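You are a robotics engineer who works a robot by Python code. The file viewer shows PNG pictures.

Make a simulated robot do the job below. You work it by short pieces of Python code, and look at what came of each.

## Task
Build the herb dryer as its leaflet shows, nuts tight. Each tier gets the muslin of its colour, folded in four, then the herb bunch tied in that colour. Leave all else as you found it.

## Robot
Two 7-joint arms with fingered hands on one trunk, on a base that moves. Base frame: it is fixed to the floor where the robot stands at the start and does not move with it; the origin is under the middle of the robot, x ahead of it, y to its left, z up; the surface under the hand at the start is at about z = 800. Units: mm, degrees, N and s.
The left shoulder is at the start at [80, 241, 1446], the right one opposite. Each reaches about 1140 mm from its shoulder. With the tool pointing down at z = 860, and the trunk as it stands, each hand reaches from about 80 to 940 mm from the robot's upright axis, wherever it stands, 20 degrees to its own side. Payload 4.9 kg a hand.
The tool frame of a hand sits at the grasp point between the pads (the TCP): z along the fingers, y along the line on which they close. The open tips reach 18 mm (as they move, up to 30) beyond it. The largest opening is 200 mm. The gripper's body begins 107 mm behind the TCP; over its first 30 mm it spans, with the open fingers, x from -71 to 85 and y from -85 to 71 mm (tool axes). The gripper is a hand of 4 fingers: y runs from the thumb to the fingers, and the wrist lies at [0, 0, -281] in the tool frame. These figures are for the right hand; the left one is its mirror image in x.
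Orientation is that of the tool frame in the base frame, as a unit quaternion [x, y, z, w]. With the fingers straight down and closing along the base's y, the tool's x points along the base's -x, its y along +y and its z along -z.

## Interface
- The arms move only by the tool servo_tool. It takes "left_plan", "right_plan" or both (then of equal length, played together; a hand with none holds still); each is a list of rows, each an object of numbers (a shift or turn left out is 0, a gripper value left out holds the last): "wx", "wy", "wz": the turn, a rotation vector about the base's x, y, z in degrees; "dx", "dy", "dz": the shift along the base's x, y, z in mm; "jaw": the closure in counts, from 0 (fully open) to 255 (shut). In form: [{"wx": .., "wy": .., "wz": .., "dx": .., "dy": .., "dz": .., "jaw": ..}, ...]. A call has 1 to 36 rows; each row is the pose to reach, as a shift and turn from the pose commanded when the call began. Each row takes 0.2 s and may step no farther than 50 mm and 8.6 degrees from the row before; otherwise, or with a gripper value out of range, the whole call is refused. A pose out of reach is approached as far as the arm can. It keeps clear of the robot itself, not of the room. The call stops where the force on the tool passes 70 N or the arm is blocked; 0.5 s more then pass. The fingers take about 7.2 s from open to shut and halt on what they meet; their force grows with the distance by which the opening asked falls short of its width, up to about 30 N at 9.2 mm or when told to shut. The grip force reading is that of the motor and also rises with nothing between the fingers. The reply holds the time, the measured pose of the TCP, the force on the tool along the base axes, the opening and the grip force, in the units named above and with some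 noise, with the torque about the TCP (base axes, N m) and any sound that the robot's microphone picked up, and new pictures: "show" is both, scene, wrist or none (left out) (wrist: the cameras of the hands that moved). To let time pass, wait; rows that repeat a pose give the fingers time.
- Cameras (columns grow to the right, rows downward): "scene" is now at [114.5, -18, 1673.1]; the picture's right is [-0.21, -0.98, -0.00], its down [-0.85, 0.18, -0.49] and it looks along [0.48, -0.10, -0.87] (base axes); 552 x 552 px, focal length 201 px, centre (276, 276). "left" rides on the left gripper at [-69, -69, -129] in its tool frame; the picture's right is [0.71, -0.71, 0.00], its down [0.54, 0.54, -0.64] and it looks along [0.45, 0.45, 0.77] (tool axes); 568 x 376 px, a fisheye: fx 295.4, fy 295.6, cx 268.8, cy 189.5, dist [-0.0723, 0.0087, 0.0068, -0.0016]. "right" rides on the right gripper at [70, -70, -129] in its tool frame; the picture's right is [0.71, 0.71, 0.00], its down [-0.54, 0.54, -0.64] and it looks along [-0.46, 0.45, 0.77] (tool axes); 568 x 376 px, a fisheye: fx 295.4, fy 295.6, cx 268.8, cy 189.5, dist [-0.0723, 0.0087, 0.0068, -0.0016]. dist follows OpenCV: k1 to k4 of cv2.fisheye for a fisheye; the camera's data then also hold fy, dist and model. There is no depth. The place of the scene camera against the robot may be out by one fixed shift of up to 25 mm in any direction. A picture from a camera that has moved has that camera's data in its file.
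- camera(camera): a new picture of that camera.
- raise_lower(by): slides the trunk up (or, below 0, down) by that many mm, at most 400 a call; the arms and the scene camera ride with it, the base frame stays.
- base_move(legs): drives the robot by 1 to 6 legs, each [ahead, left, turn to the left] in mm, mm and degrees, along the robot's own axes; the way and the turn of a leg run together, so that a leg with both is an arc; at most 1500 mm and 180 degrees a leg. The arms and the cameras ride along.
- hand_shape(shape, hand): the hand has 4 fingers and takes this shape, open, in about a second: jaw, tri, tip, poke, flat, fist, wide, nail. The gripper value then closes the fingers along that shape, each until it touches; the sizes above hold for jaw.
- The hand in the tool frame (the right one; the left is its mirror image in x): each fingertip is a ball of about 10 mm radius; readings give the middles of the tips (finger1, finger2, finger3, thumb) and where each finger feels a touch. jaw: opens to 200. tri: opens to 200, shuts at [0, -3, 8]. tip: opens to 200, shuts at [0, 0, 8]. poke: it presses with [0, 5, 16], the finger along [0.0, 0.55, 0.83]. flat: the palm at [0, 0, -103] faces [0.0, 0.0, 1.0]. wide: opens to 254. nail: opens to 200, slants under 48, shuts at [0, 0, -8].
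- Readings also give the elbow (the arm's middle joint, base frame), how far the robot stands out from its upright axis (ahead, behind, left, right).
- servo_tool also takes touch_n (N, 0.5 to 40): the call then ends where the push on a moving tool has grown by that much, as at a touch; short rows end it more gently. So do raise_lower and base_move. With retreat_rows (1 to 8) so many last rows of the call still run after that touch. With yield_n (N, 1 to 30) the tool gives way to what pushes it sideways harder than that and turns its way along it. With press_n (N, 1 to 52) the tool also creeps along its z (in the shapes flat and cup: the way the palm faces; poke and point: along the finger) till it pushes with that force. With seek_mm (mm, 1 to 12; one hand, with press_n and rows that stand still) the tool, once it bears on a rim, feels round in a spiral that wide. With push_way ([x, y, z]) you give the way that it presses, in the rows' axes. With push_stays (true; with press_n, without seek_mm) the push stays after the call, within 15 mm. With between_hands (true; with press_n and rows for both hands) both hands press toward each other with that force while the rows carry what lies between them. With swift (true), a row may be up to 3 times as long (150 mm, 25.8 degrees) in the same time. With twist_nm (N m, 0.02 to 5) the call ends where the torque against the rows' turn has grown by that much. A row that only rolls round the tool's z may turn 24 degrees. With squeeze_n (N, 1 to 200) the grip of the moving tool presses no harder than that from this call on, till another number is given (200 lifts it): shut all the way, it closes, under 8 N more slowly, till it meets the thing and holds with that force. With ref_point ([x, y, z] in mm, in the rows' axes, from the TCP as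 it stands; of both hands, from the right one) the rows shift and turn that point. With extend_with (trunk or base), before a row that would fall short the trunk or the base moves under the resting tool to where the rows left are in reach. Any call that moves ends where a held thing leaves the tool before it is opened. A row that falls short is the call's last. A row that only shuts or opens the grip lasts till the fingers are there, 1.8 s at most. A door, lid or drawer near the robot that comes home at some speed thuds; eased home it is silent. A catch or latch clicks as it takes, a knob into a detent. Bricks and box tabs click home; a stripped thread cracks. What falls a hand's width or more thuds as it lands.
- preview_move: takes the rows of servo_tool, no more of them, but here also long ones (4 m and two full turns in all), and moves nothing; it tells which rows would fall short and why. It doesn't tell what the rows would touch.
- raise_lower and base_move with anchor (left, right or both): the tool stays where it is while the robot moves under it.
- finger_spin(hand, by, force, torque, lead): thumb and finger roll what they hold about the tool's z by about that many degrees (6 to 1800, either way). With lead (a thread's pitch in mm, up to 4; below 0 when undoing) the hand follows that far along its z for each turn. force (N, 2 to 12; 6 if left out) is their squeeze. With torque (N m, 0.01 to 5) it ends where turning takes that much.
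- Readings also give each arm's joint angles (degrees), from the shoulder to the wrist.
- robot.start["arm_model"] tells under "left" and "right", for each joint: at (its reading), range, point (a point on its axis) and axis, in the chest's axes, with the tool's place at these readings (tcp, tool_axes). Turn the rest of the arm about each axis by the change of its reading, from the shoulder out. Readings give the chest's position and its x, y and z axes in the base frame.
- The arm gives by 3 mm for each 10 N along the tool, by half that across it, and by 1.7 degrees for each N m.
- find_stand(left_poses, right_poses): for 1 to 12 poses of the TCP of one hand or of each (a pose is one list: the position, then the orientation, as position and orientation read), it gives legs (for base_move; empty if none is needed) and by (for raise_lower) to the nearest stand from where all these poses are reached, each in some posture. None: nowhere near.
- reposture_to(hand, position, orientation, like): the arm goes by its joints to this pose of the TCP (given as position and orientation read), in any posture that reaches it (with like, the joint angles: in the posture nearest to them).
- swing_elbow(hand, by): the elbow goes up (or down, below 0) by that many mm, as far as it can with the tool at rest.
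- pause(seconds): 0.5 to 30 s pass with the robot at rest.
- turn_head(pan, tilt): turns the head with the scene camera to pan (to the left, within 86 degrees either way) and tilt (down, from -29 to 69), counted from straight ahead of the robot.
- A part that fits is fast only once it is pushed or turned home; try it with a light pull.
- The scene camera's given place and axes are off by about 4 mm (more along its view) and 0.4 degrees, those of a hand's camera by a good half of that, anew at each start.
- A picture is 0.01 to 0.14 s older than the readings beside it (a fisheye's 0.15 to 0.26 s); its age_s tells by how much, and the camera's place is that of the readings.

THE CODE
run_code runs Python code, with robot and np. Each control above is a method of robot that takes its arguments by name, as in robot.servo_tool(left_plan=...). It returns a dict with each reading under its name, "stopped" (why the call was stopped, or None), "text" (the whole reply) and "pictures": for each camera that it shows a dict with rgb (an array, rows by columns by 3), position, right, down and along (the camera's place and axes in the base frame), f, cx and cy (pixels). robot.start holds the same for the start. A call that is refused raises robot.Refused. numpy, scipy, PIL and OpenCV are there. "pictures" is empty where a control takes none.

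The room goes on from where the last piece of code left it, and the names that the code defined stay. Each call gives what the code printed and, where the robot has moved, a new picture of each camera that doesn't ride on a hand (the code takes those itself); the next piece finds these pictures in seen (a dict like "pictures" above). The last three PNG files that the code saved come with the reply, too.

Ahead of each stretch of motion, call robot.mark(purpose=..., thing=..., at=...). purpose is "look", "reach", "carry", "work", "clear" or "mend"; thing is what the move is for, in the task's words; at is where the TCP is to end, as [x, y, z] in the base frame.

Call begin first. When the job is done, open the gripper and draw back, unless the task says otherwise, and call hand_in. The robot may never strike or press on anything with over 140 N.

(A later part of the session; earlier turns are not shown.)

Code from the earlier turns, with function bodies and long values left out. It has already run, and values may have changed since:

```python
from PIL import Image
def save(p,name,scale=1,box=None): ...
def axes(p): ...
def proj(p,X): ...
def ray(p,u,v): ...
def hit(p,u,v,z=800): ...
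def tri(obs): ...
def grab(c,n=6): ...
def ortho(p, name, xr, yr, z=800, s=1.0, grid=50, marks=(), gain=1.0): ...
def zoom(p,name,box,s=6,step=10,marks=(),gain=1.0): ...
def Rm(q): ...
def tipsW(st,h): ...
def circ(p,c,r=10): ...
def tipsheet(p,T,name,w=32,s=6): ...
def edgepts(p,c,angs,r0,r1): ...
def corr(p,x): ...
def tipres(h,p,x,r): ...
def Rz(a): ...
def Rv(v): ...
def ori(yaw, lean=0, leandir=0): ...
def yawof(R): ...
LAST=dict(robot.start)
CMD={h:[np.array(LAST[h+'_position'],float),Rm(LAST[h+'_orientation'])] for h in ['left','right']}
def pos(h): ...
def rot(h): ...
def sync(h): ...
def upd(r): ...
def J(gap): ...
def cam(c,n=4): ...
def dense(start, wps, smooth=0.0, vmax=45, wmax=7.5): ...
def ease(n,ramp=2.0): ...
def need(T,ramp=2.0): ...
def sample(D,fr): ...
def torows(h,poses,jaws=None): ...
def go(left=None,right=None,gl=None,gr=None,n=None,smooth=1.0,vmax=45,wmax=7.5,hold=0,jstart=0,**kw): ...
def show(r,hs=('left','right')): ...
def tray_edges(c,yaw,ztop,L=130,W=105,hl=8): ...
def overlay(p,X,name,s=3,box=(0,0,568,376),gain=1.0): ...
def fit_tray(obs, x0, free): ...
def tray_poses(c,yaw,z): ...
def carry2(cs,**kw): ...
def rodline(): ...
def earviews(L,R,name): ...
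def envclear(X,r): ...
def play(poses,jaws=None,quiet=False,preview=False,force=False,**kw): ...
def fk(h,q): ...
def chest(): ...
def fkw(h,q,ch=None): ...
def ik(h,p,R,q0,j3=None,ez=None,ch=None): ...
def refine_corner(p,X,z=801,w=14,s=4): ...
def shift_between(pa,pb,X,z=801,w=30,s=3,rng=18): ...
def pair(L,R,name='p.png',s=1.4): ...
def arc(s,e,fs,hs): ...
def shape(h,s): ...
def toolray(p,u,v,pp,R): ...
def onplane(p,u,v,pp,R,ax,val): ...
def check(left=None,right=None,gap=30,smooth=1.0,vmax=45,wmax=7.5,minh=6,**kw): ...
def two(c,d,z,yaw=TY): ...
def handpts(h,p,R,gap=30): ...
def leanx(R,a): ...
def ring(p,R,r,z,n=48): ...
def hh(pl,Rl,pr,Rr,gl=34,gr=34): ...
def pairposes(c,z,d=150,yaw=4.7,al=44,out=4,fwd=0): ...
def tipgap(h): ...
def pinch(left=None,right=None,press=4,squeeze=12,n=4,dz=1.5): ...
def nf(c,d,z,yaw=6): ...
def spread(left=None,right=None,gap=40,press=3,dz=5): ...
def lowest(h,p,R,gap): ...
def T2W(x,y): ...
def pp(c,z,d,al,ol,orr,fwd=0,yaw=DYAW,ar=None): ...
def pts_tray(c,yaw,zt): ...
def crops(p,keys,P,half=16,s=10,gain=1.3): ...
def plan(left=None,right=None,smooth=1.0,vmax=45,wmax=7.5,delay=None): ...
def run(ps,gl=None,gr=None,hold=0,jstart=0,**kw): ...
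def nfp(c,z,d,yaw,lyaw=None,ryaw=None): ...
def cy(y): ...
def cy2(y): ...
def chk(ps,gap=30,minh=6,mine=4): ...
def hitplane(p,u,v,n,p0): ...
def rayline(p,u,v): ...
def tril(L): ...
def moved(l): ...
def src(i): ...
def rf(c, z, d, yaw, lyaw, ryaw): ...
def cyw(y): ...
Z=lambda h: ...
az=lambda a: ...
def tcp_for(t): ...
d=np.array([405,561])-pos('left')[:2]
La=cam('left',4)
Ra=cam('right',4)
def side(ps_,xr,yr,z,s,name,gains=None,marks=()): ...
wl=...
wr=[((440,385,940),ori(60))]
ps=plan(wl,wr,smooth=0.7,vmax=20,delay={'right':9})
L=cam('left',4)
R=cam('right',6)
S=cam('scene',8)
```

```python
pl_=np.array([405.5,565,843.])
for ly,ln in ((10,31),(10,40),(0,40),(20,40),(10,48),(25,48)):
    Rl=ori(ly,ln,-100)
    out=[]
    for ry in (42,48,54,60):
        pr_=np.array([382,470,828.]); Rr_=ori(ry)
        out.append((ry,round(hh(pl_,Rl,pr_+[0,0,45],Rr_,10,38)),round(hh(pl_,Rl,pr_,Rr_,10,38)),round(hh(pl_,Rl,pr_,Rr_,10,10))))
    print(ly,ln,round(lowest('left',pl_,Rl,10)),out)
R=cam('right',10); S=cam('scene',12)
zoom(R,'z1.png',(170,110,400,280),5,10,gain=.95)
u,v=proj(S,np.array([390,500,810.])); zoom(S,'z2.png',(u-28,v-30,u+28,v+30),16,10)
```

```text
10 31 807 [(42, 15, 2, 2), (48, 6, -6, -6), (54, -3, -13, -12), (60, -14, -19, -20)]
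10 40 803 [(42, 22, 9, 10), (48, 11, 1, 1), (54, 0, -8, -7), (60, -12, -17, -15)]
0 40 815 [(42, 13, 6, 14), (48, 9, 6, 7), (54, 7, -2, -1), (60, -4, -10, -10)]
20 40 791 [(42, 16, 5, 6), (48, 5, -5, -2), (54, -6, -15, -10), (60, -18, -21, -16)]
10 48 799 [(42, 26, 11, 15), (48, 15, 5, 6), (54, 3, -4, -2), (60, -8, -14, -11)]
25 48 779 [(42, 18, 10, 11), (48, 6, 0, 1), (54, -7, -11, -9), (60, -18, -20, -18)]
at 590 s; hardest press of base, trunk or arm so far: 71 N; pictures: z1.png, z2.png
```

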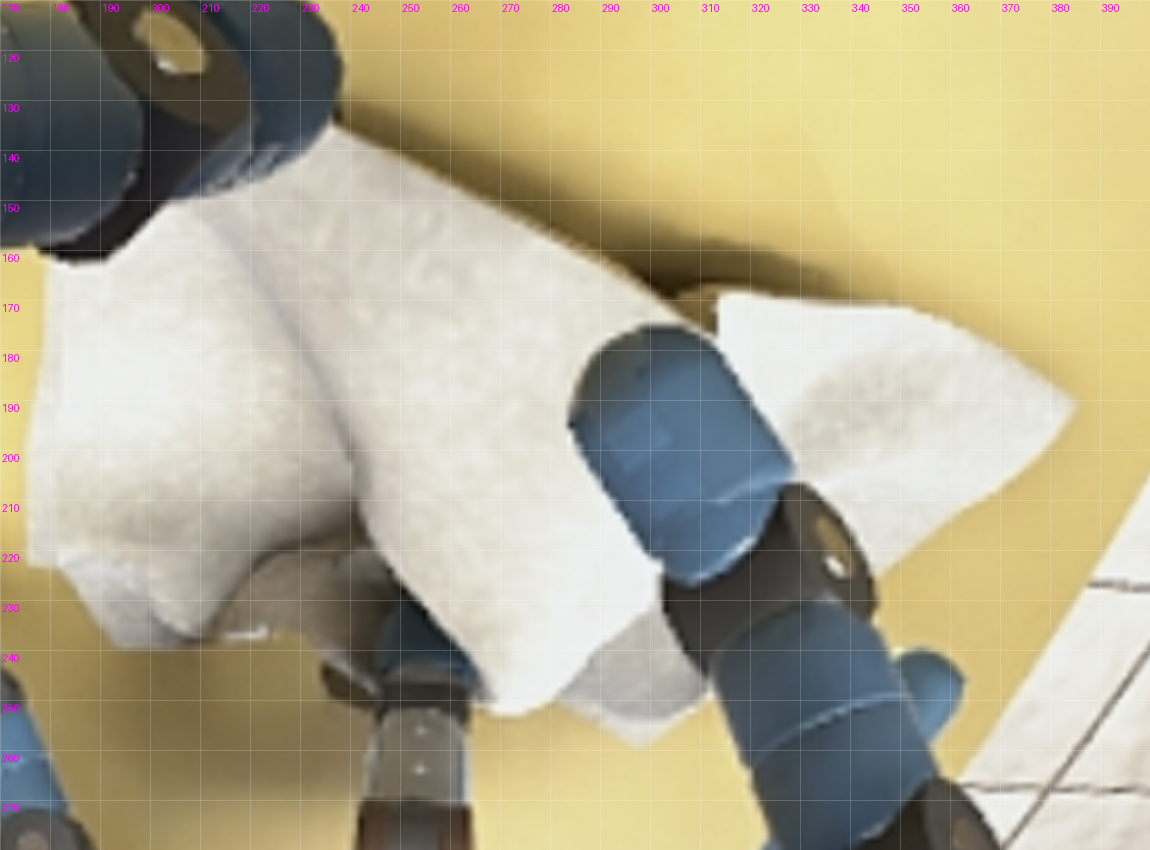

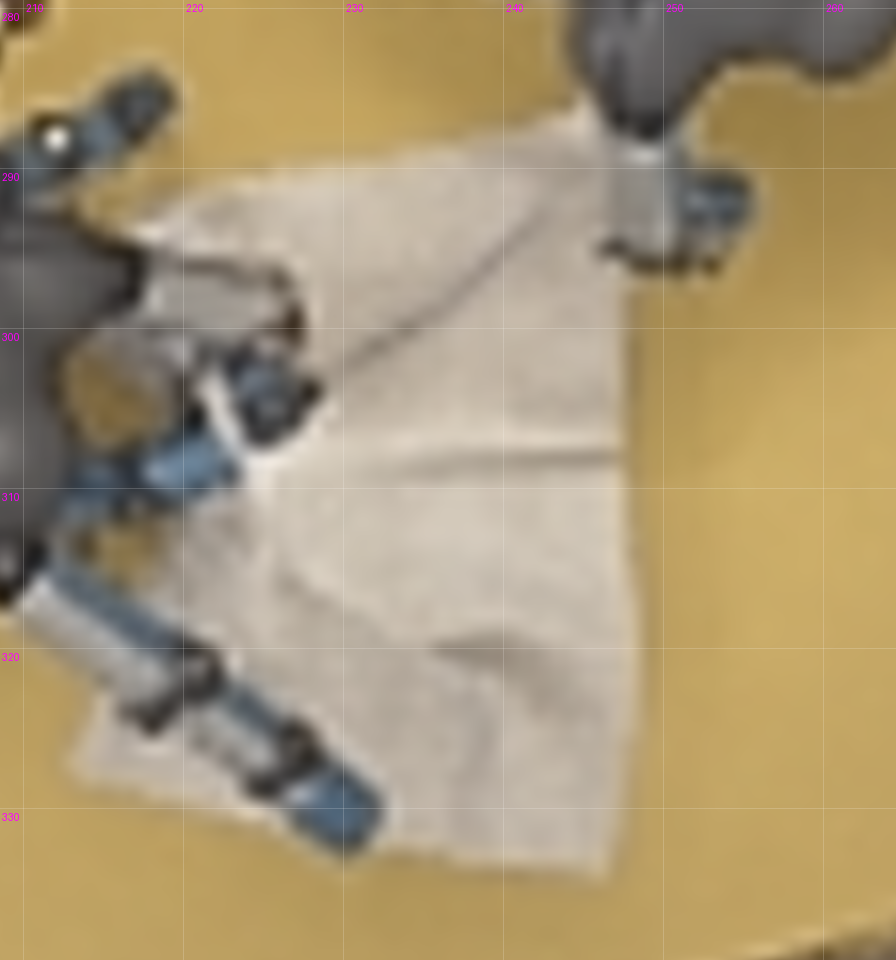

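```python
for lx,ly_ in ((380,570),(372,570),(380,576)):
  pl_=np.array([lx,ly_,845.])
  for ly,ln in ((10,31),(10,40),(0,40),(18,36)):
    Rl=ori(ly,ln,ly-92)
    out=[]
    for ry in (48,54,60,66):
        pr_=np.array([380,470,828.]); Rr_=ori(ry)
        out.append((ry,round(hh(pl_,Rl,pr_+[0,0,45],Rr_,10,40)),round(hh(pl_,Rl,pr_,Rr_,10,40)),round(hh(pl_,Rl,pr_,Rr_,10,10))))
    print((lx,ly_),ly,ln,round(lowest('left',pl_,Rl,10)),out)
```

```text
(380, 570) 10 31 820 [(48, 9, -2, 13), (54, 3, 6, 14), (60, 4, 9, 8), (66, 7, 1, 0)]
(380, 570) 10 40 819 [(48, 13, -2, 23), (54, 8, 5, 22), (60, 8, 14, 14), (66, 9, 6, 7)]
(380, 570) 0 40 819 [(48, -1, -4, 20), (54, -2, 7, 24), (60, 1, 16, 16), (66, 7, 8, 9)]
(380, 570) 18 36 819 [(48, 23, 6, 19), (54, 16, 8, 18), (60, 12, 10, 10), (66, 13, 2, 3)]
(372, 570) 10 31 820 [(48, 8, -9, 13), (54, 0, -2, 13), (60, -2, 9, 14), (66, 2, 9, 8)]
(372, 570) 10 40 819 [(48, 13, -9, 23), (54, 6, -2, 23), (60, 3, 9, 21), (66, 6, 13, 13)]
(372, 570) 0 40 819 [(48, -1, -12, 13), (54, -7, 0, 20), (60, -4, 9, 23), (66, 1, 15, 15)]
(372, 570) 18 36 819 [(48, 24, 3, 19), (54, 15, 1, 19), (60, 9, 8, 17), (66, 9, 9, 9)]
(380, 576) 10 31 820 [(48, 14, 1, 18), (54, 8, 7, 19), (60, 8, 11, 11), (66, 11, 3, 3)]
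(380, 576) 10 40 819 [(48, 18, 1, 28), (54, 13, 7, 26), (60, 12, 17, 18), (66, 14, 10, 9)]
(380, 576) 0 40 819 [(48, 4, -4, 22), (54, 2, 7, 27), (60, 6, 18, 20), (66, 10, 11, 11)]
(380, 576) 18 36 819 [(48, 29, 12, 24), (54, 21, 11, 21), (60, 17, 13, 14), (66, 18, 5, 5)]
at 590 s; hardest press of base, trunk or arm so far: 71 N; pictures: none, as the robot has not moved
```

```python
robot.mark(purpose='reach',thing='white muslin',at=[385,450,890])
wl=[((392,572,844),ori(13,36,-80)),((382,577,845),ori(15,40,-77))]
wr=[((412,412,918),ori(60)),((388,446,896),ori(59))]
ps=plan(wl,wr,smooth=0.7,vmax=16); chk(ps,gap={'left':10,'right':44})
r=run(ps,hold=1)
print(tipgap('left'))
R2=cam('right',8); S2=cam('scene',8); L=cam('left',4)
side([R2,S2],(240,580),(400,640),803,3,'o2.png',[.9,1]); pair(L,R2,'p.png',1.6)
zoom(R2,'z1.png',(150,60,420,280),4.5,10,gain=.95)
```

```text
8 rows, clearance {'hands': (46, 8.0), 'Ltable': (17, 0.0)}
t 592.4 stopped: None base [-95.9, 388.6, -0.4] chest z 1552.3
  left [381.8, 578.1, 842.8] yaw 16.0 z [ 0.149 -0.626 -0.765] F [-1.5, 0.5, -0.8] gap 18.5 gf 11.9 elb [124.0, 993.0, 1323.0] J [73, 63, -139, 100, -92, 22, -56]
  right [387.5, 446.1, 891.6] yaw 59.0 z [-0.003 -0.002 -1.   ] F [0.2, -0.3, -1.2] gap 44.0 gf 0.0 elb [382.0, 75.0, 1361.0] J [16, 67, -120, 98, 60, -66, -54]
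20.5
at 592 s; hardest press of base, trunk or arm so far: 71 N; pictures: scene, o2.png, p.png, z1.png
```

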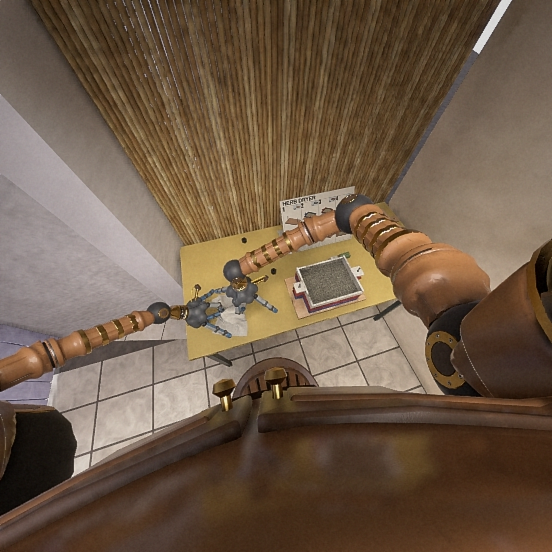

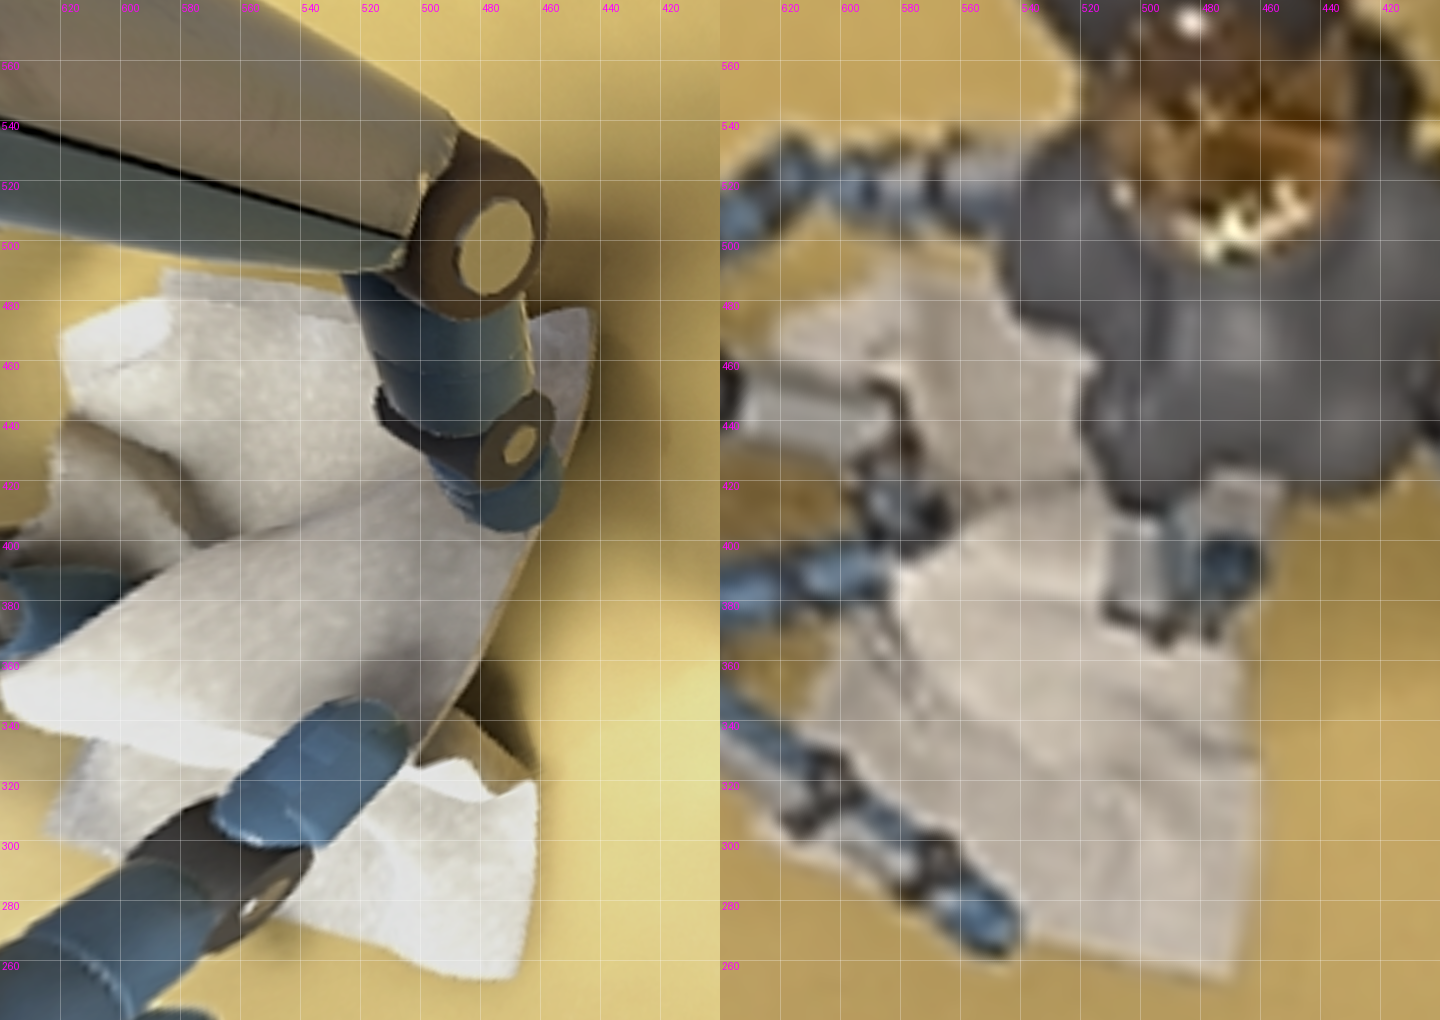

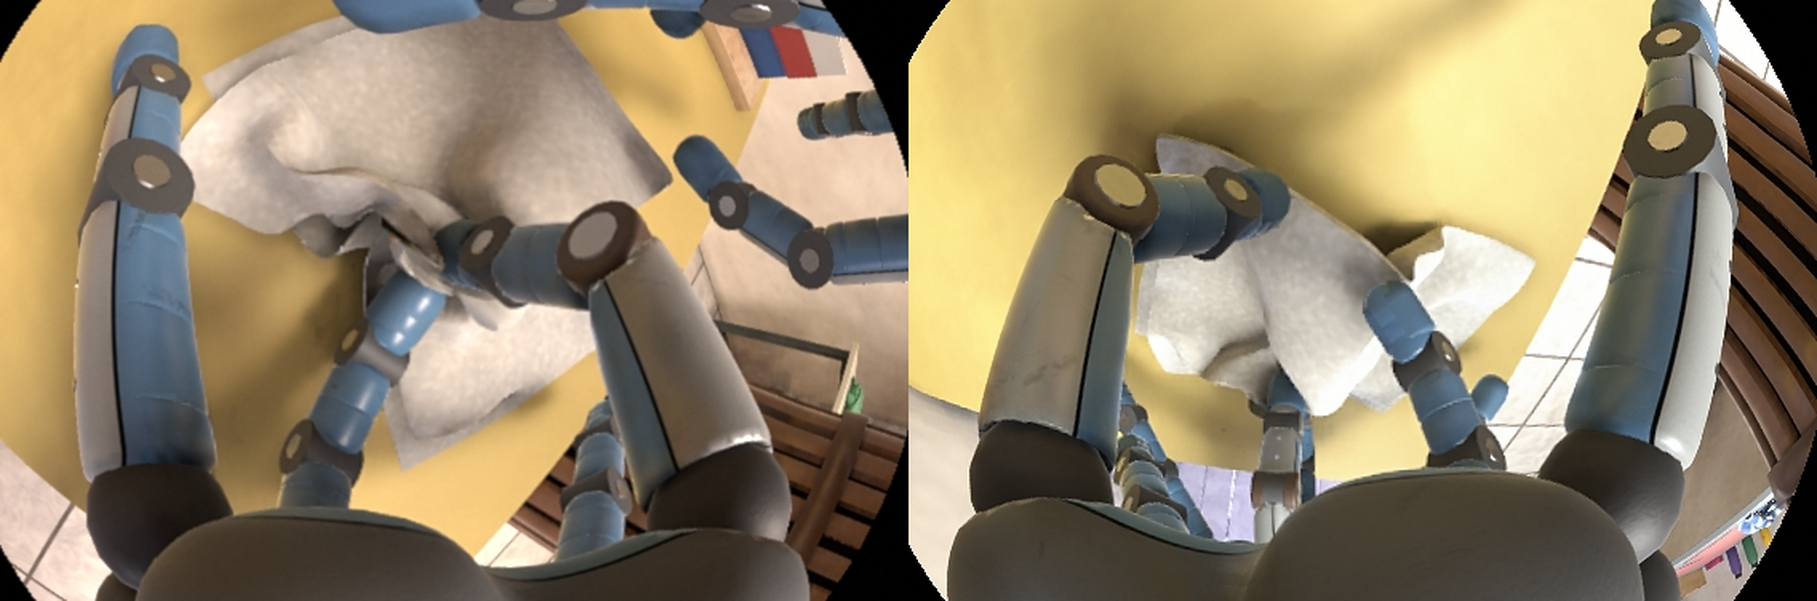

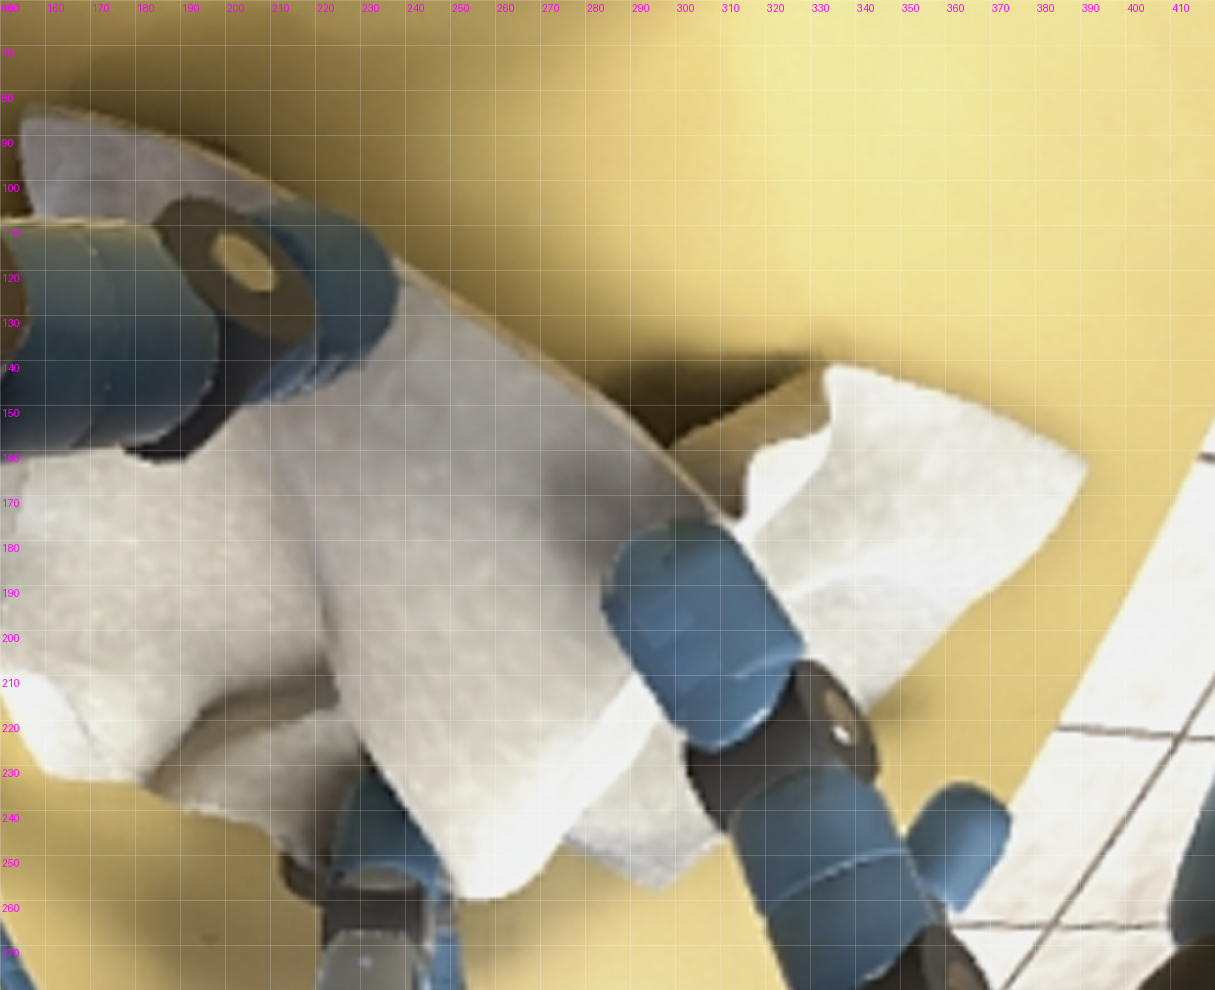

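```python
L=cam('left',10)
zoom(L,'z1.png',(280,0,460,240),4.5,10,gain=1.1)
crR=np.array([(155,85),(190,90),(215,102),(238,118),(265,137),(288,153),(302,167),(311,176),(318,186)],float)
crRi=np.vstack([np.linspace(a,b,30) for a,b in zip(crR[:-1],crR[1:])])
def oncurve(pA,uv,pB,C):
    best=min(((tril([rayline(pA,*uv),rayline(pB,*c)]),c) for c in C),key=lambda t:t[0][1][0])
    return best[0][0].round(1),best[0][1],best[1].round()
for uv in [(365,22),(380,48),(400,82),(418,112)]: print(uv,oncurve(L,uv,R2,crRi))
print('S ray of ridge/crease', [hit(S2,*proj(S2,np.array([x,463,803.])),z).round() for x in (350,) for z in (820,840)])
print(L['position'],R2['position'])
```

```text
(365, 22) (array([420.5, 438. , 833.6]), [0.1, 0.1], array([218., 104.]))
(380, 48) (array([398.4, 445.6, 840.3]), [0.1, 0.1], array([246., 124.]))
(400, 82) (array([370.8, 454. , 850.2]), [0.1, 0.1], array([283., 150.]))
(418, 112) (array([349.3, 462.7, 861.9]), [0.0, 0.0], array([311., 176.]))
S ray of ridge/crease [array([344., 462., 820.]), array([337., 460., 840.])]
[444.50834577 625.15738753 980.30595675] [ 407.90636235  353.85970427 1020.01711799]
at 592 s; hardest press of base, trunk or arm so far: 71 N; pictures: z1.png
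```

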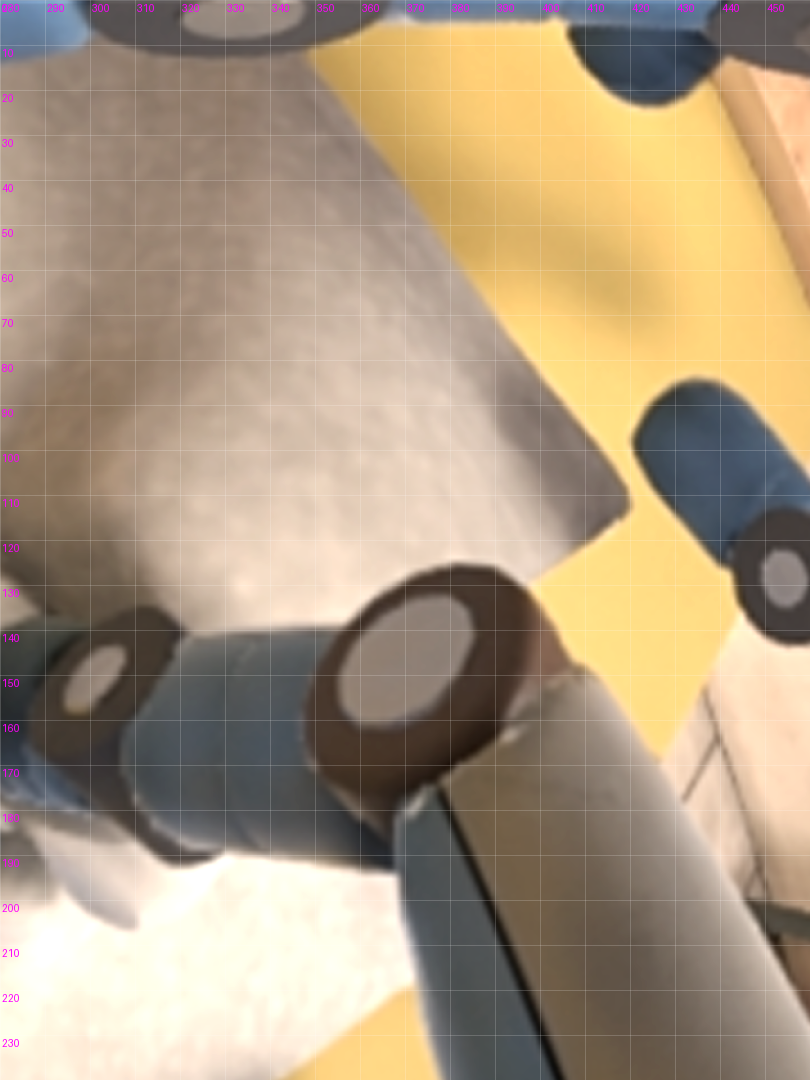

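```python
top=np.array([349.3,462.7,861.9])
# ridge near the left pinch
for z in (850,860,870): print(z,hit(R2,255,258,z).round(),hit(R2,290,212,z).round(),hit(L,400,129,z).round(),hit(L,310,205,z).round())
def rpose(yaw,tilt,s=27,depth=18,back=0):
    dr=np.array([16,102,0.]); dr/=np.linalg.norm(dr)
    Rr_=ori(yaw,tilt,-8); b=ori(0,32,-8)[:,2]
    c=top+s*dr+depth*b
    return c-(8+back)*Rr_[:,2],Rr_
for lyaw,ln in ((15,40),(5,40),(25,40),(15,48)):
  Rl=ori(lyaw,ln,lyaw-92); pl_=np.array([382,578,843.])
  for tilt in (15,25,32):
    out=[]
    for ry in (42,48,54,60,66):
        p_,R_=rpose(ry,tilt); pb,_=rpose(ry,tilt,back=35)
        out.append((ry,round(hh(pl_,Rl,pb,R_,10,40)),round(hh(pl_,Rl,p_,R_,10,40)),round(hh(pl_,Rl,p_,R_,10,10)),round(lowest('right',p_,R_,10))))
    print(lyaw,ln,tilt,out)
```

```text
850 [364. 576. 850.] [349. 509. 850.] [343. 477. 850.] [356. 571. 850.]
860 [366. 563. 860.] [353. 500. 860.] [351. 488. 860.] [363. 575. 860.]
870 [369. 550. 870.] [356. 491. 870.] [359. 500. 870.] [370. 580. 870.]
15 40 15 [(42, 25, 13, 9, 819), (48, 13, 4, 1, 821), (54, 2, -5, -8, 824), (60, -10, -12, -14, 827), (66, -21, -18, -17, 830)]
15 40 25 [(42, 12, 6, 1, 807), (48, -1, -5, -8, 811), (54, -13, -16, -16, 815), (60, -23, -24, -19, 820), (66, -16, -15, -11, 825)]
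15 40 32 [(42, 3, 0, -4, 799), (48, -9, -11, -13, 804), (54, -22, -21, -18, 809), (60, -19, -16, -13, 815), (66, -6, -5, -3, 821)]
5 40 15 [(42, 22, 13, 10, 819), (48, 11, 4, 2, 821), (54, -1, -5, -6, 824), (60, -13, -13, -14, 827), (66, -24, -18, -17, 830)]
5 40 25 [(42, 10, 5, 2, 807), (48, -3, -6, -8, 811), (54, -15, -17, -17, 815), (60, -24, -23, -19, 820), (66, -14, -13, -11, 825)]
5 40 32 [(42, 2, -1, -3, 799), (48, -11, -13, -12, 804), (54, -22, -23, -18, 809), (60, -16, -16, -13, 815), (66, -4, -4, -3, 821)]
25 40 15 [(42, 26, 13, 8, 819), (48, 15, 4, -1, 821), (54, 4, -5, -9, 824), (60, -8, -11, -16, 827), (66, -18, -17, -17, 830)]
25 40 25 [(42, 14, 6, 0, 807), (48, 1, -3, -9, 811), (54, -11, -15, -17, 815), (60, -22, -23, -19, 820), (66, -19, -16, -11, 825)]
25 40 32 [(42, 5, 0, -5, 799), (48, -7, -11, -13, 804), (54, -20, -21, -17, 809), (60, -21, -18, -13, 815), (66, -10, -7, -3, 821)]
15 48 15 [(42, 33, 20, 16, 819), (48, 22, 12, 6, 821), (54, 10, 2, -4, 824), (60, -1, -9, -14, 827), (66, -12, -19, -22, 830)]
15 48 25 [(42, 22, 14, 7, 807), (48, 10, 3, -3, 811), (54, -2, -8, -13, 815), (60, -14, -18, -22, 820), (66, -23, -16, -14, 825)]
15 48 32 [(42, 15, 7, 2, 799), (48, 3, -4, -8, 804), (54, -10, -15, -18, 809), (60, -22, -19, -17, 815), (66, -16, -11, -8, 821)]
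at 592 s; hardest press of base, trunk or arm so far: 71 N; pictures: none, as the robot has not moved
```

```python
dr=np.array([16,101,0.]); dr/=np.linalg.norm(dr); nr=np.array([dr[1],-dr[0],0]); up=np.array([0,0,1.])
bis=np.sin(np.radians(32))*nr-np.cos(np.radians(32))*up
res=[]
for lyaw,ln in ((15,40),(12,47)):
  Rl=ori(lyaw,ln,lyaw-92); pl_=np.array([382,578,843.])
  for ry in (38,42,46,50,54):
    for tilt in (12,18,24,30):
      for ld in (-60,-35,-8,20,45):
        R_=ori(ry,tilt,ld); a=-R_[:,1]
        skew=np.degrees(np.arcsin(abs(a@dr))); elev=np.degrees(np.arctan2(a@up,a@nr))
        if skew>40 or elev<17: continue
        c=top+28*dr+18*bis; p_=c-8*R_[:,2]
        lo=lowest('right',p_,R_,10)
        if lo<806: continue
        v=[hh(pl_,Rl,p_-35*R_[:,2],R_,10,42),hh(pl_,Rl,p_,R_,10,42),hh(pl_,Rl,p_,R_,10,10)]
        res.append((round(min(v),1),lyaw,ln,ry,tilt,ld,round(skew),round(elev),round(lo),np.round(v).tolist()))
res.sort(reverse=True)
for x in res[:14]: print(x)
print([x for x in res if x[2]==40][:4])
```

```text
(np.float64(11.7), 12, 47, 42, 18, -8, 39, 18, 815, [28.0, 17.0, 12.0])
(np.float64(6.8), 12, 47, 42, 24, -8, 39, 24, 808, [21.0, 13.0, 7.0])
(np.float64(6.5), 15, 40, 42, 18, -8, 39, 18, 815, [20.0, 10.0, 6.0])
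(np.float64(5.2), 12, 47, 46, 18, -8, 35, 18, 817, [20.0, 11.0, 5.0])
(np.float64(3.5), 12, 47, 42, 18, -35, 37, 22, 830, [19.0, 9.0, 3.0])
(np.float64(1.9), 15, 40, 42, 24, -8, 39, 24, 808, [13.0, 7.0, 2.0])
(np.float64(0.7), 12, 47, 42, 18, -60, 36, 22, 831, [15.0, 4.0, 1.0])
(np.float64(0.6), 15, 40, 46, 18, -8, 35, 18, 817, [13.0, 4.0, 1.0])
(np.float64(0.4), 12, 47, 46, 24, -8, 35, 24, 810, [13.0, 6.0, 0.0])
(np.float64(-1.2), 12, 47, 50, 18, -8, 31, 18, 819, [12.0, 4.0, -1.0])
(np.float64(-1.5), 15, 40, 42, 18, -35, 37, 22, 830, [10.0, 1.0, -1.0])
(np.float64(-2.2), 12, 47, 46, 18, -35, 34, 21, 832, [13.0, 3.0, -2.0])
(np.float64(-3.3), 12, 47, 38, 24, -60, 38, 31, 830, [8.0, -1.0, -3.0])
(np.float64(-3.7), 15, 40, 42, 18, -60, 36, 22, 831, [6.0, -2.0, -4.0])
[(np.float64(6.5), 15, 40, 42, 18, -8, 39, 18, 815, [20.0, 10.0, 6.0]), (np.float64(1.9), 15, 40, 42, 24, -8, 39, 24, 808, [13.0, 7.0, 2.0]), (np.float64(0.6), 15, 40, 46, 18, -8, 35, 18, 817, [13.0, 4.0, 1.0]), (np.float64(-1.5), 15, 40, 42, 18, -35, 37, 22, 830, [10.0, 1.0, -1.0])]
at 592 s; hardest press of base, trunk or arm so far: 71 N; pictures: none, as the robot has not moved
```

```python
Rp=ori(42,18,-8); c=top+28*dr+18*bis; pp_=c-8*Rp[:,2]; print(pp_.round(1))
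robot.mark(purpose='reach',thing='white muslin',at=pp_.round().tolist())
wl=[((382,579,843),ori(12,46,-80))]
wr=[((366,470,903),ori(47,12,-8)),(pp_-38*Rp[:,2],Rp)]
ps=plan(wl,wr,smooth=0.7,vmax=16); chk(ps,gap={'left':10,'right':44})
r=run(ps,hold=1)
print(tipgap('left'),tipsW(LAST,'right').round(1))
R2=cam('right',8); L=cam('left',8)
pair(L,R2,'p.png',1.6)
tp=[tuple(pp_+Rp@np.array([0,s*32,8.])) for s in (1,-1)]
zoom(R2,'z1.png',(150,40,420,260),4.5,10,gain=.95,marks=[tuple(top)]+tp)
zoom(L,'z2.png',(280,0,500,200),4.5,10,gain=1.1,marks=[tuple(top)]+tp)
```

```text
[360.7 489.2 854.2]
6 rows, clearance {'hands': (28, 6.0), 'Ltable': (16, 1.0)}
t 594.1 stopped: None base [-95.8, 388.6, -0.4] chest z 1552.0
  left [382.0, 580.2, 840.9] yaw 13.1 z [ 0.128 -0.71  -0.693] F [-0.5, -0.8, -0.7] gap 18.5 gf 11.9 elb [78.0, 981.0, 1285.0] J [80, 57, -134, 95, -77, 31, -79]
  right [348.7, 490.9, 886.8] yaw 40.6 z [ 0.308 -0.042 -0.95 ] F [1.2, 0.9, -0.6] gap 44.0 gf 0.1 elb [361.0, 131.0, 1311.0] J [8, 60, -121, 104, 35, -81, -18]
20.5 [[240.2 392.4 869.5]
 [331.2 513.2 871.9]
 [448.4 590.1 928.6]
 [371.9 466.8 886.8]]
at 594 s; hardest press of base, trunk or arm so far: 71 N; pictures: scene, p.png, z1.png, z2.png
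```

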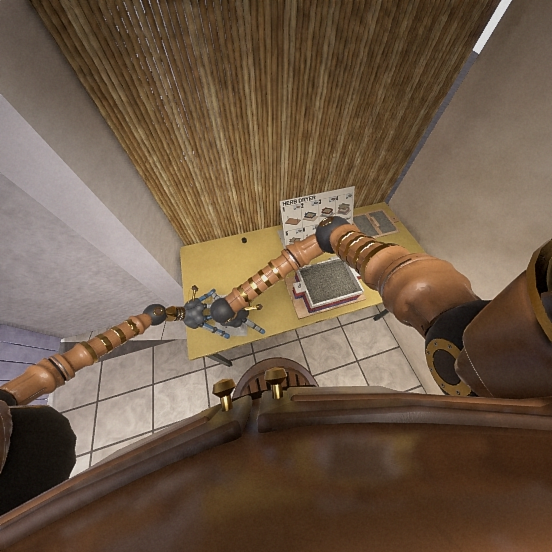

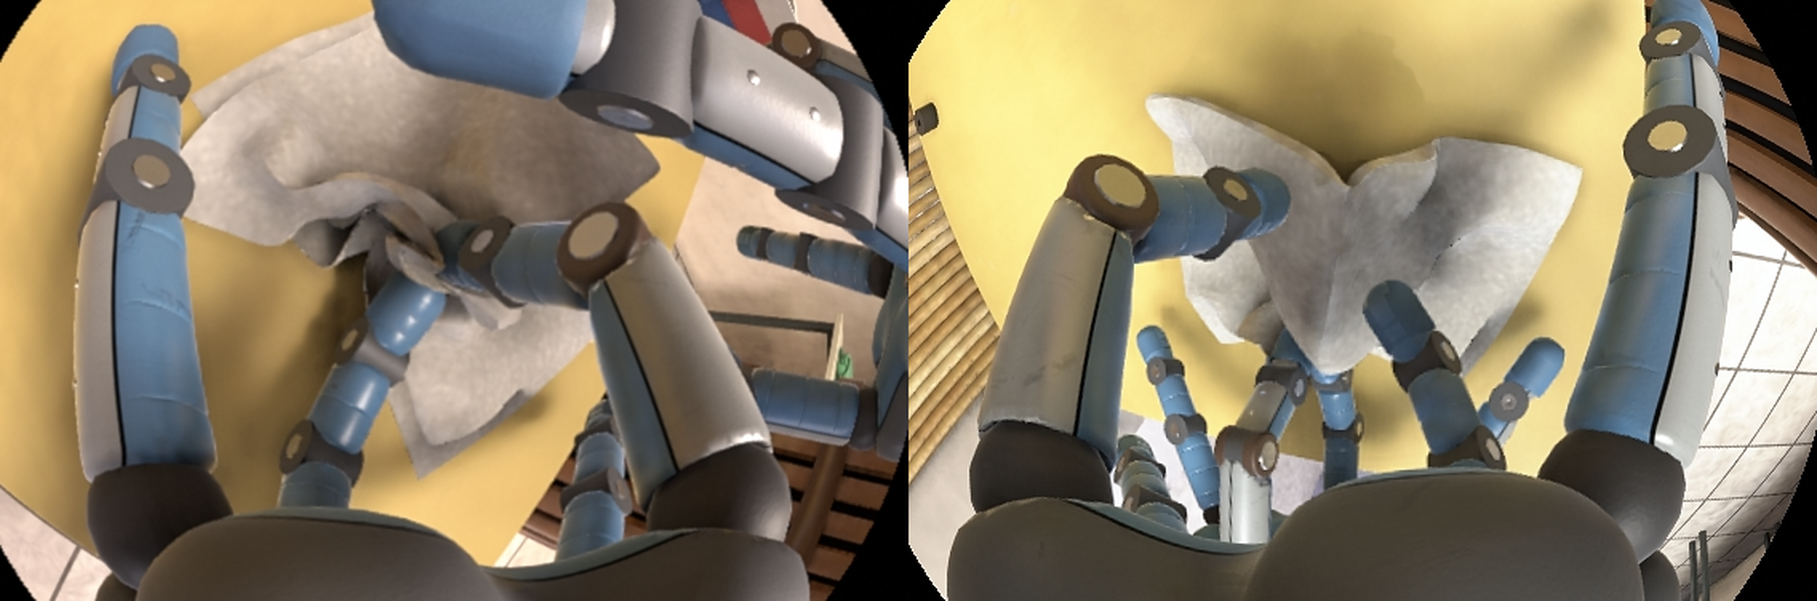

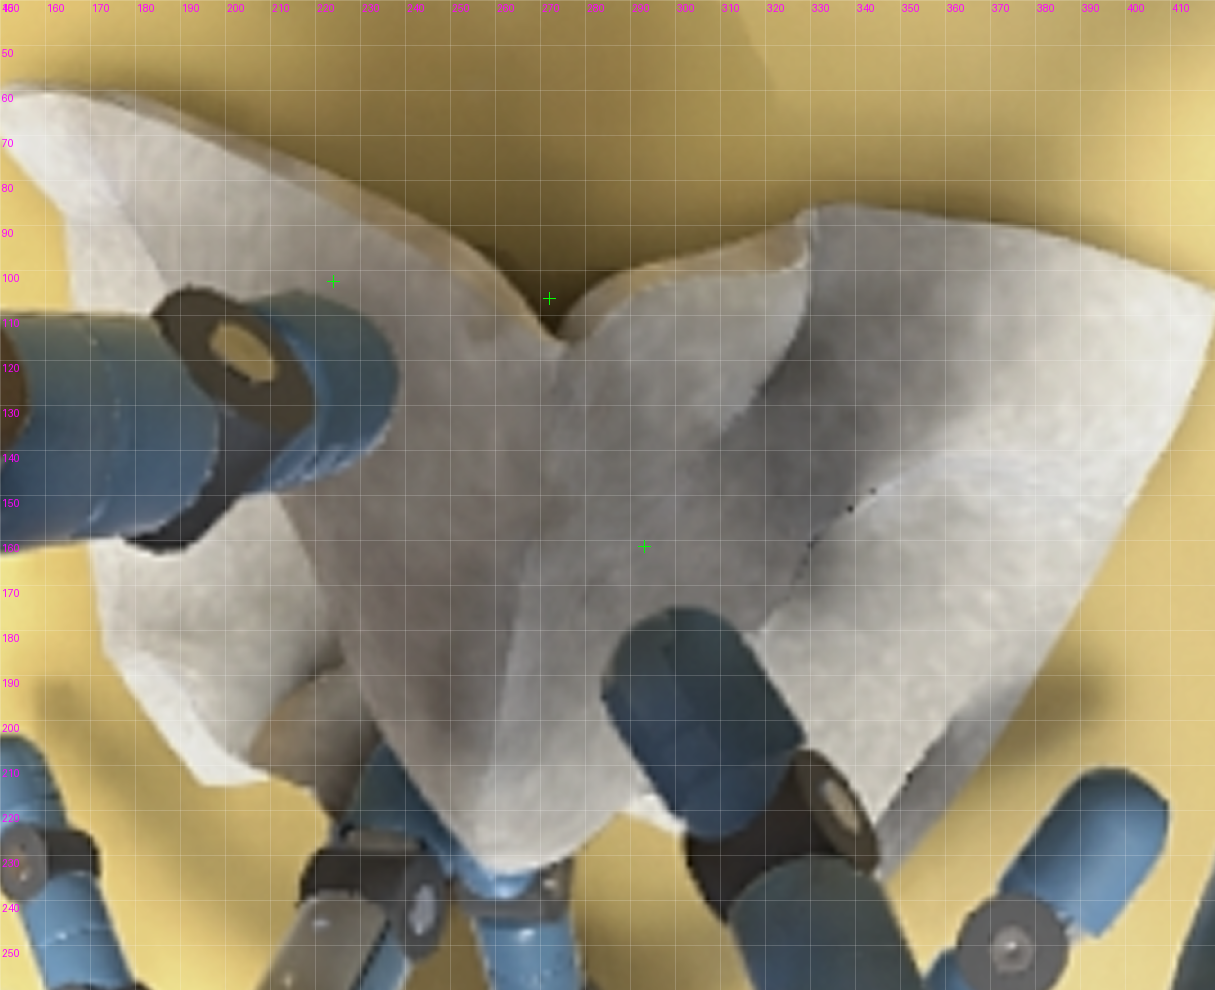

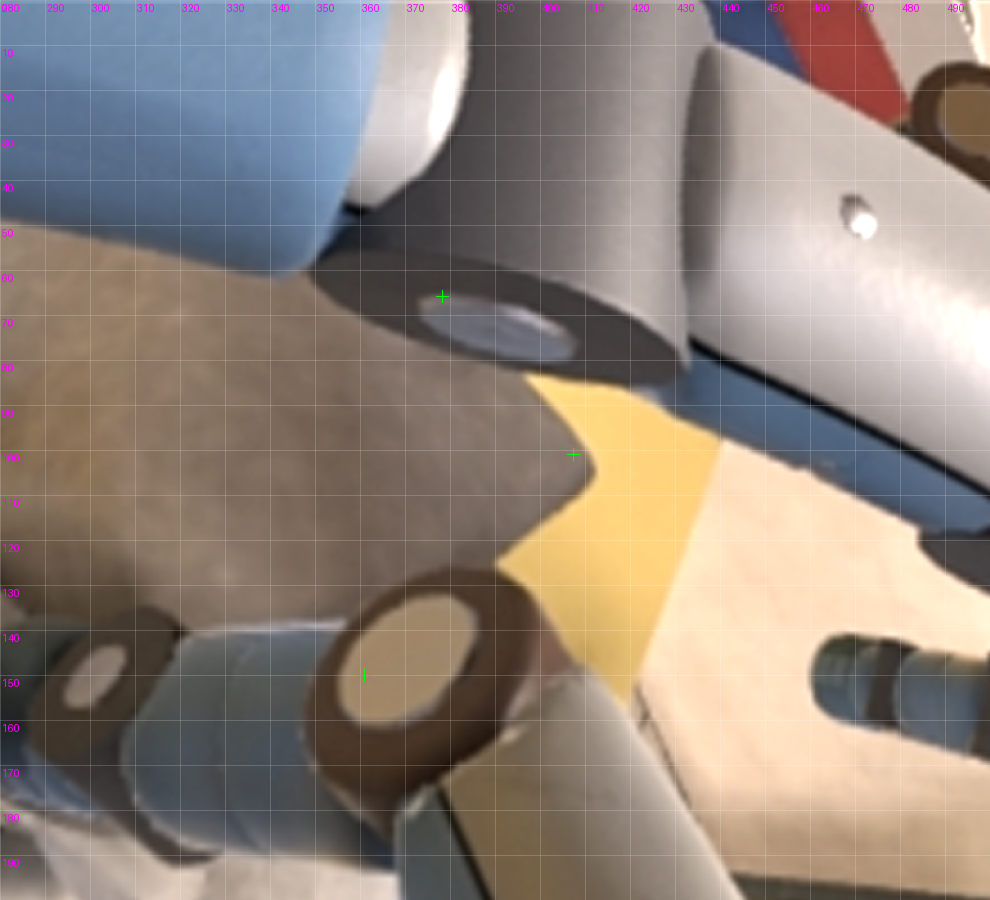

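```python
top2,e_=tri([(R2,274.5,116),(L,412,105)]); print(top2.round(1),e_)
c=top2+27*dr+20*bis; pp_=c-8*Rp[:,2]; print(pp_.round(1), hh(pos('left'),rot('left'),pp_,Rp,10,44), hh(pos('left'),rot('left'),pp_,Rp,10,10))
robot.mark(purpose='work',thing='white muslin',at=pp_.round().tolist())
ps=plan(None,[(pp_+[0,0,2],Rp)],vmax=14); chk(ps,gap={'left':10,'right':44})
r=run(ps,hold=1)
print(tipsW(LAST,'right').round(1))
R3=cam('right',6); L=cam('left',6); pair(L,R3,'p.png',1.6)
zoom(R3,'z1.png',(150,40,420,260),4.5,10,gain=1.1)
```

```text
[347.1 466.5 866.5] [0.4 0.4]
[359.3 491.8 857.1] 18.52833508254666 11.968936342444792
4 rows, clearance {'hands': (18, 4.0), 'Rtable': (31, 4.0)}
t 595.2 stopped: None base [-95.8, 388.6, -0.4] chest z 1552.0
  right [359.0, 491.6, 855.0] yaw 40.7 z [ 0.308 -0.042 -0.95 ] F [-1.1, 1.7, -0.6] gap 44.0 gf 0.0 elb [355.0, 137.0, 1302.0] J [7, 59, -122, 99, 34, -77, -19]
[[250.7 392.8 837.7]
 [341.5 513.8 840.1]
 [458.4 591.1 896.8]
 [382.3 467.6 855. ]]
at 595 s; hardest press of base, trunk or arm so far: 71 N; pictures: scene, p.png, z1.png
```

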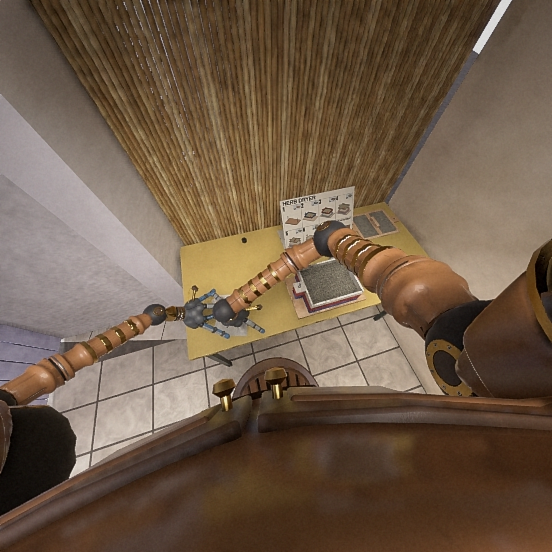

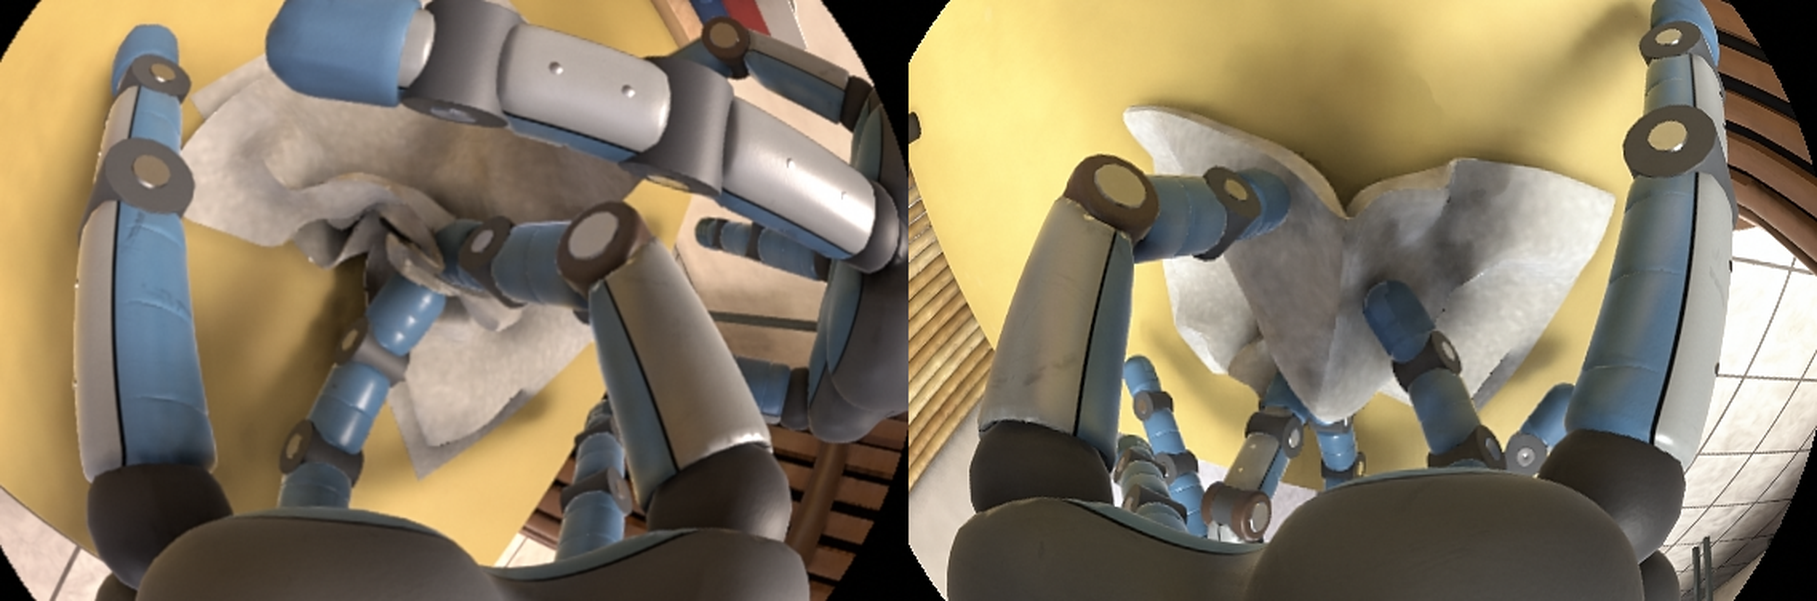

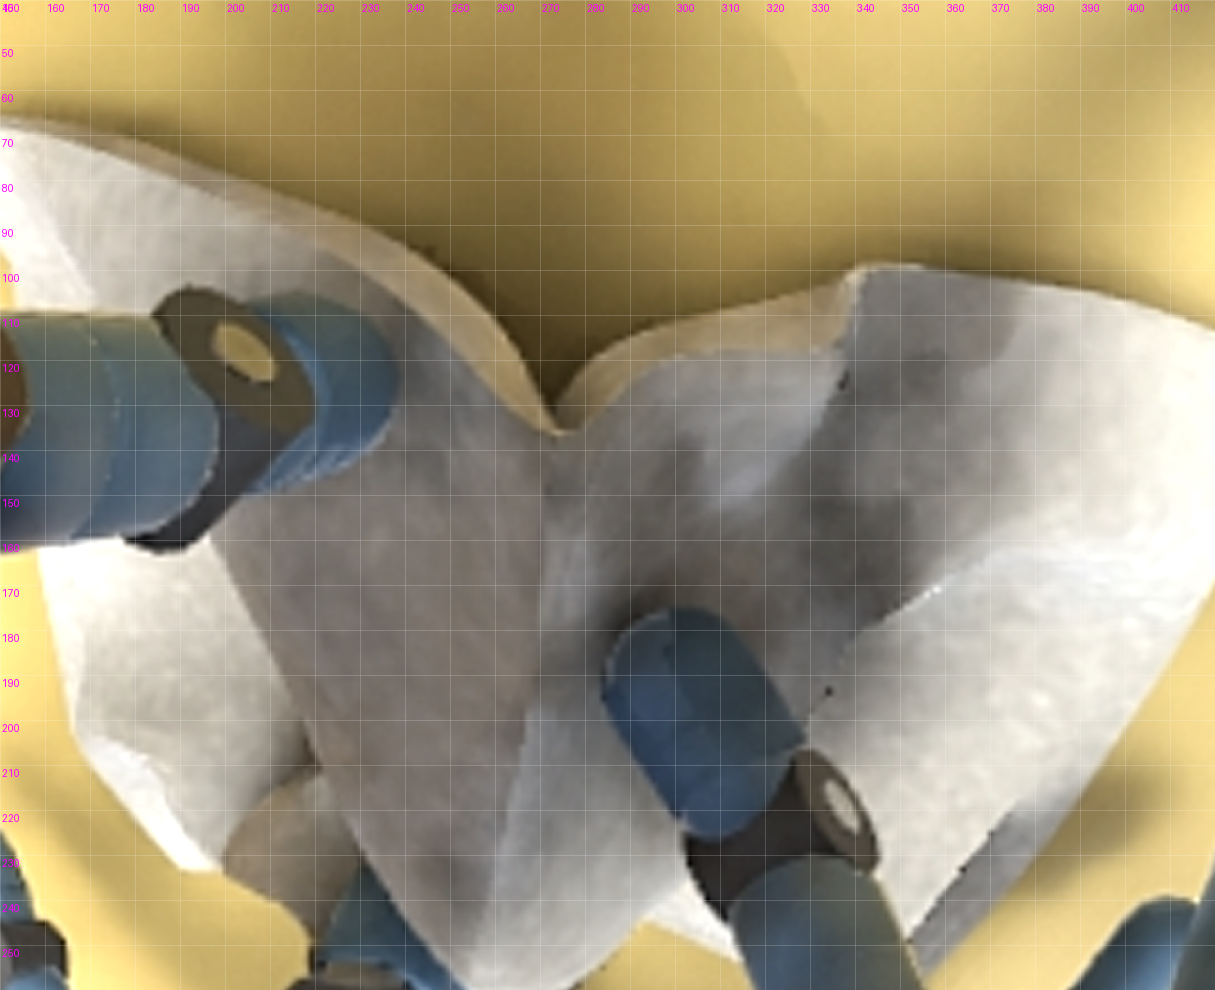

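```python
r=go(right=[(CMD['right'][0],None)],gr=0,n=4,hold=3,squeeze_n=12)
print(tipgap('right'),tipgap('left'),tipsW(LAST,'right').round(1),tipsW(LAST,'left').round(1))
R3=cam('right',6); L=cam('left',6); pair(L,R3,'p.png',1.6)
zoom(R3,'z1.png',(130,40,430,270),4,10,gain=1.1)
```

```text
t 598.8 stopped: None base [-95.8, 388.6, -0.4] chest z 1552.0
  right [359.1, 491.5, 855.2] yaw 40.7 z [ 0.308 -0.042 -0.95 ] F [-1.1, 2.1, -0.6] gap 0.0 gf 11.7 elb [356.0, 137.0, 1302.0] J [7, 59, -122, 99, 34, -77, -19]
18.6 20.5 [[277.9 412.7 826.6]
 [357.9 496.2 841.5]
 [444.1 570.5 872.9]
 [370.5 483.4 846.5]] [[504.5 603.  835.3]
 [380.4 584.5 832.9]
 [261.6 553.2 841.7]
 [384.5 570.1 847. ]]
at 599 s; hardest press of base, trunk or arm so far: 71 N; pictures: scene, p.png, z1.png
```

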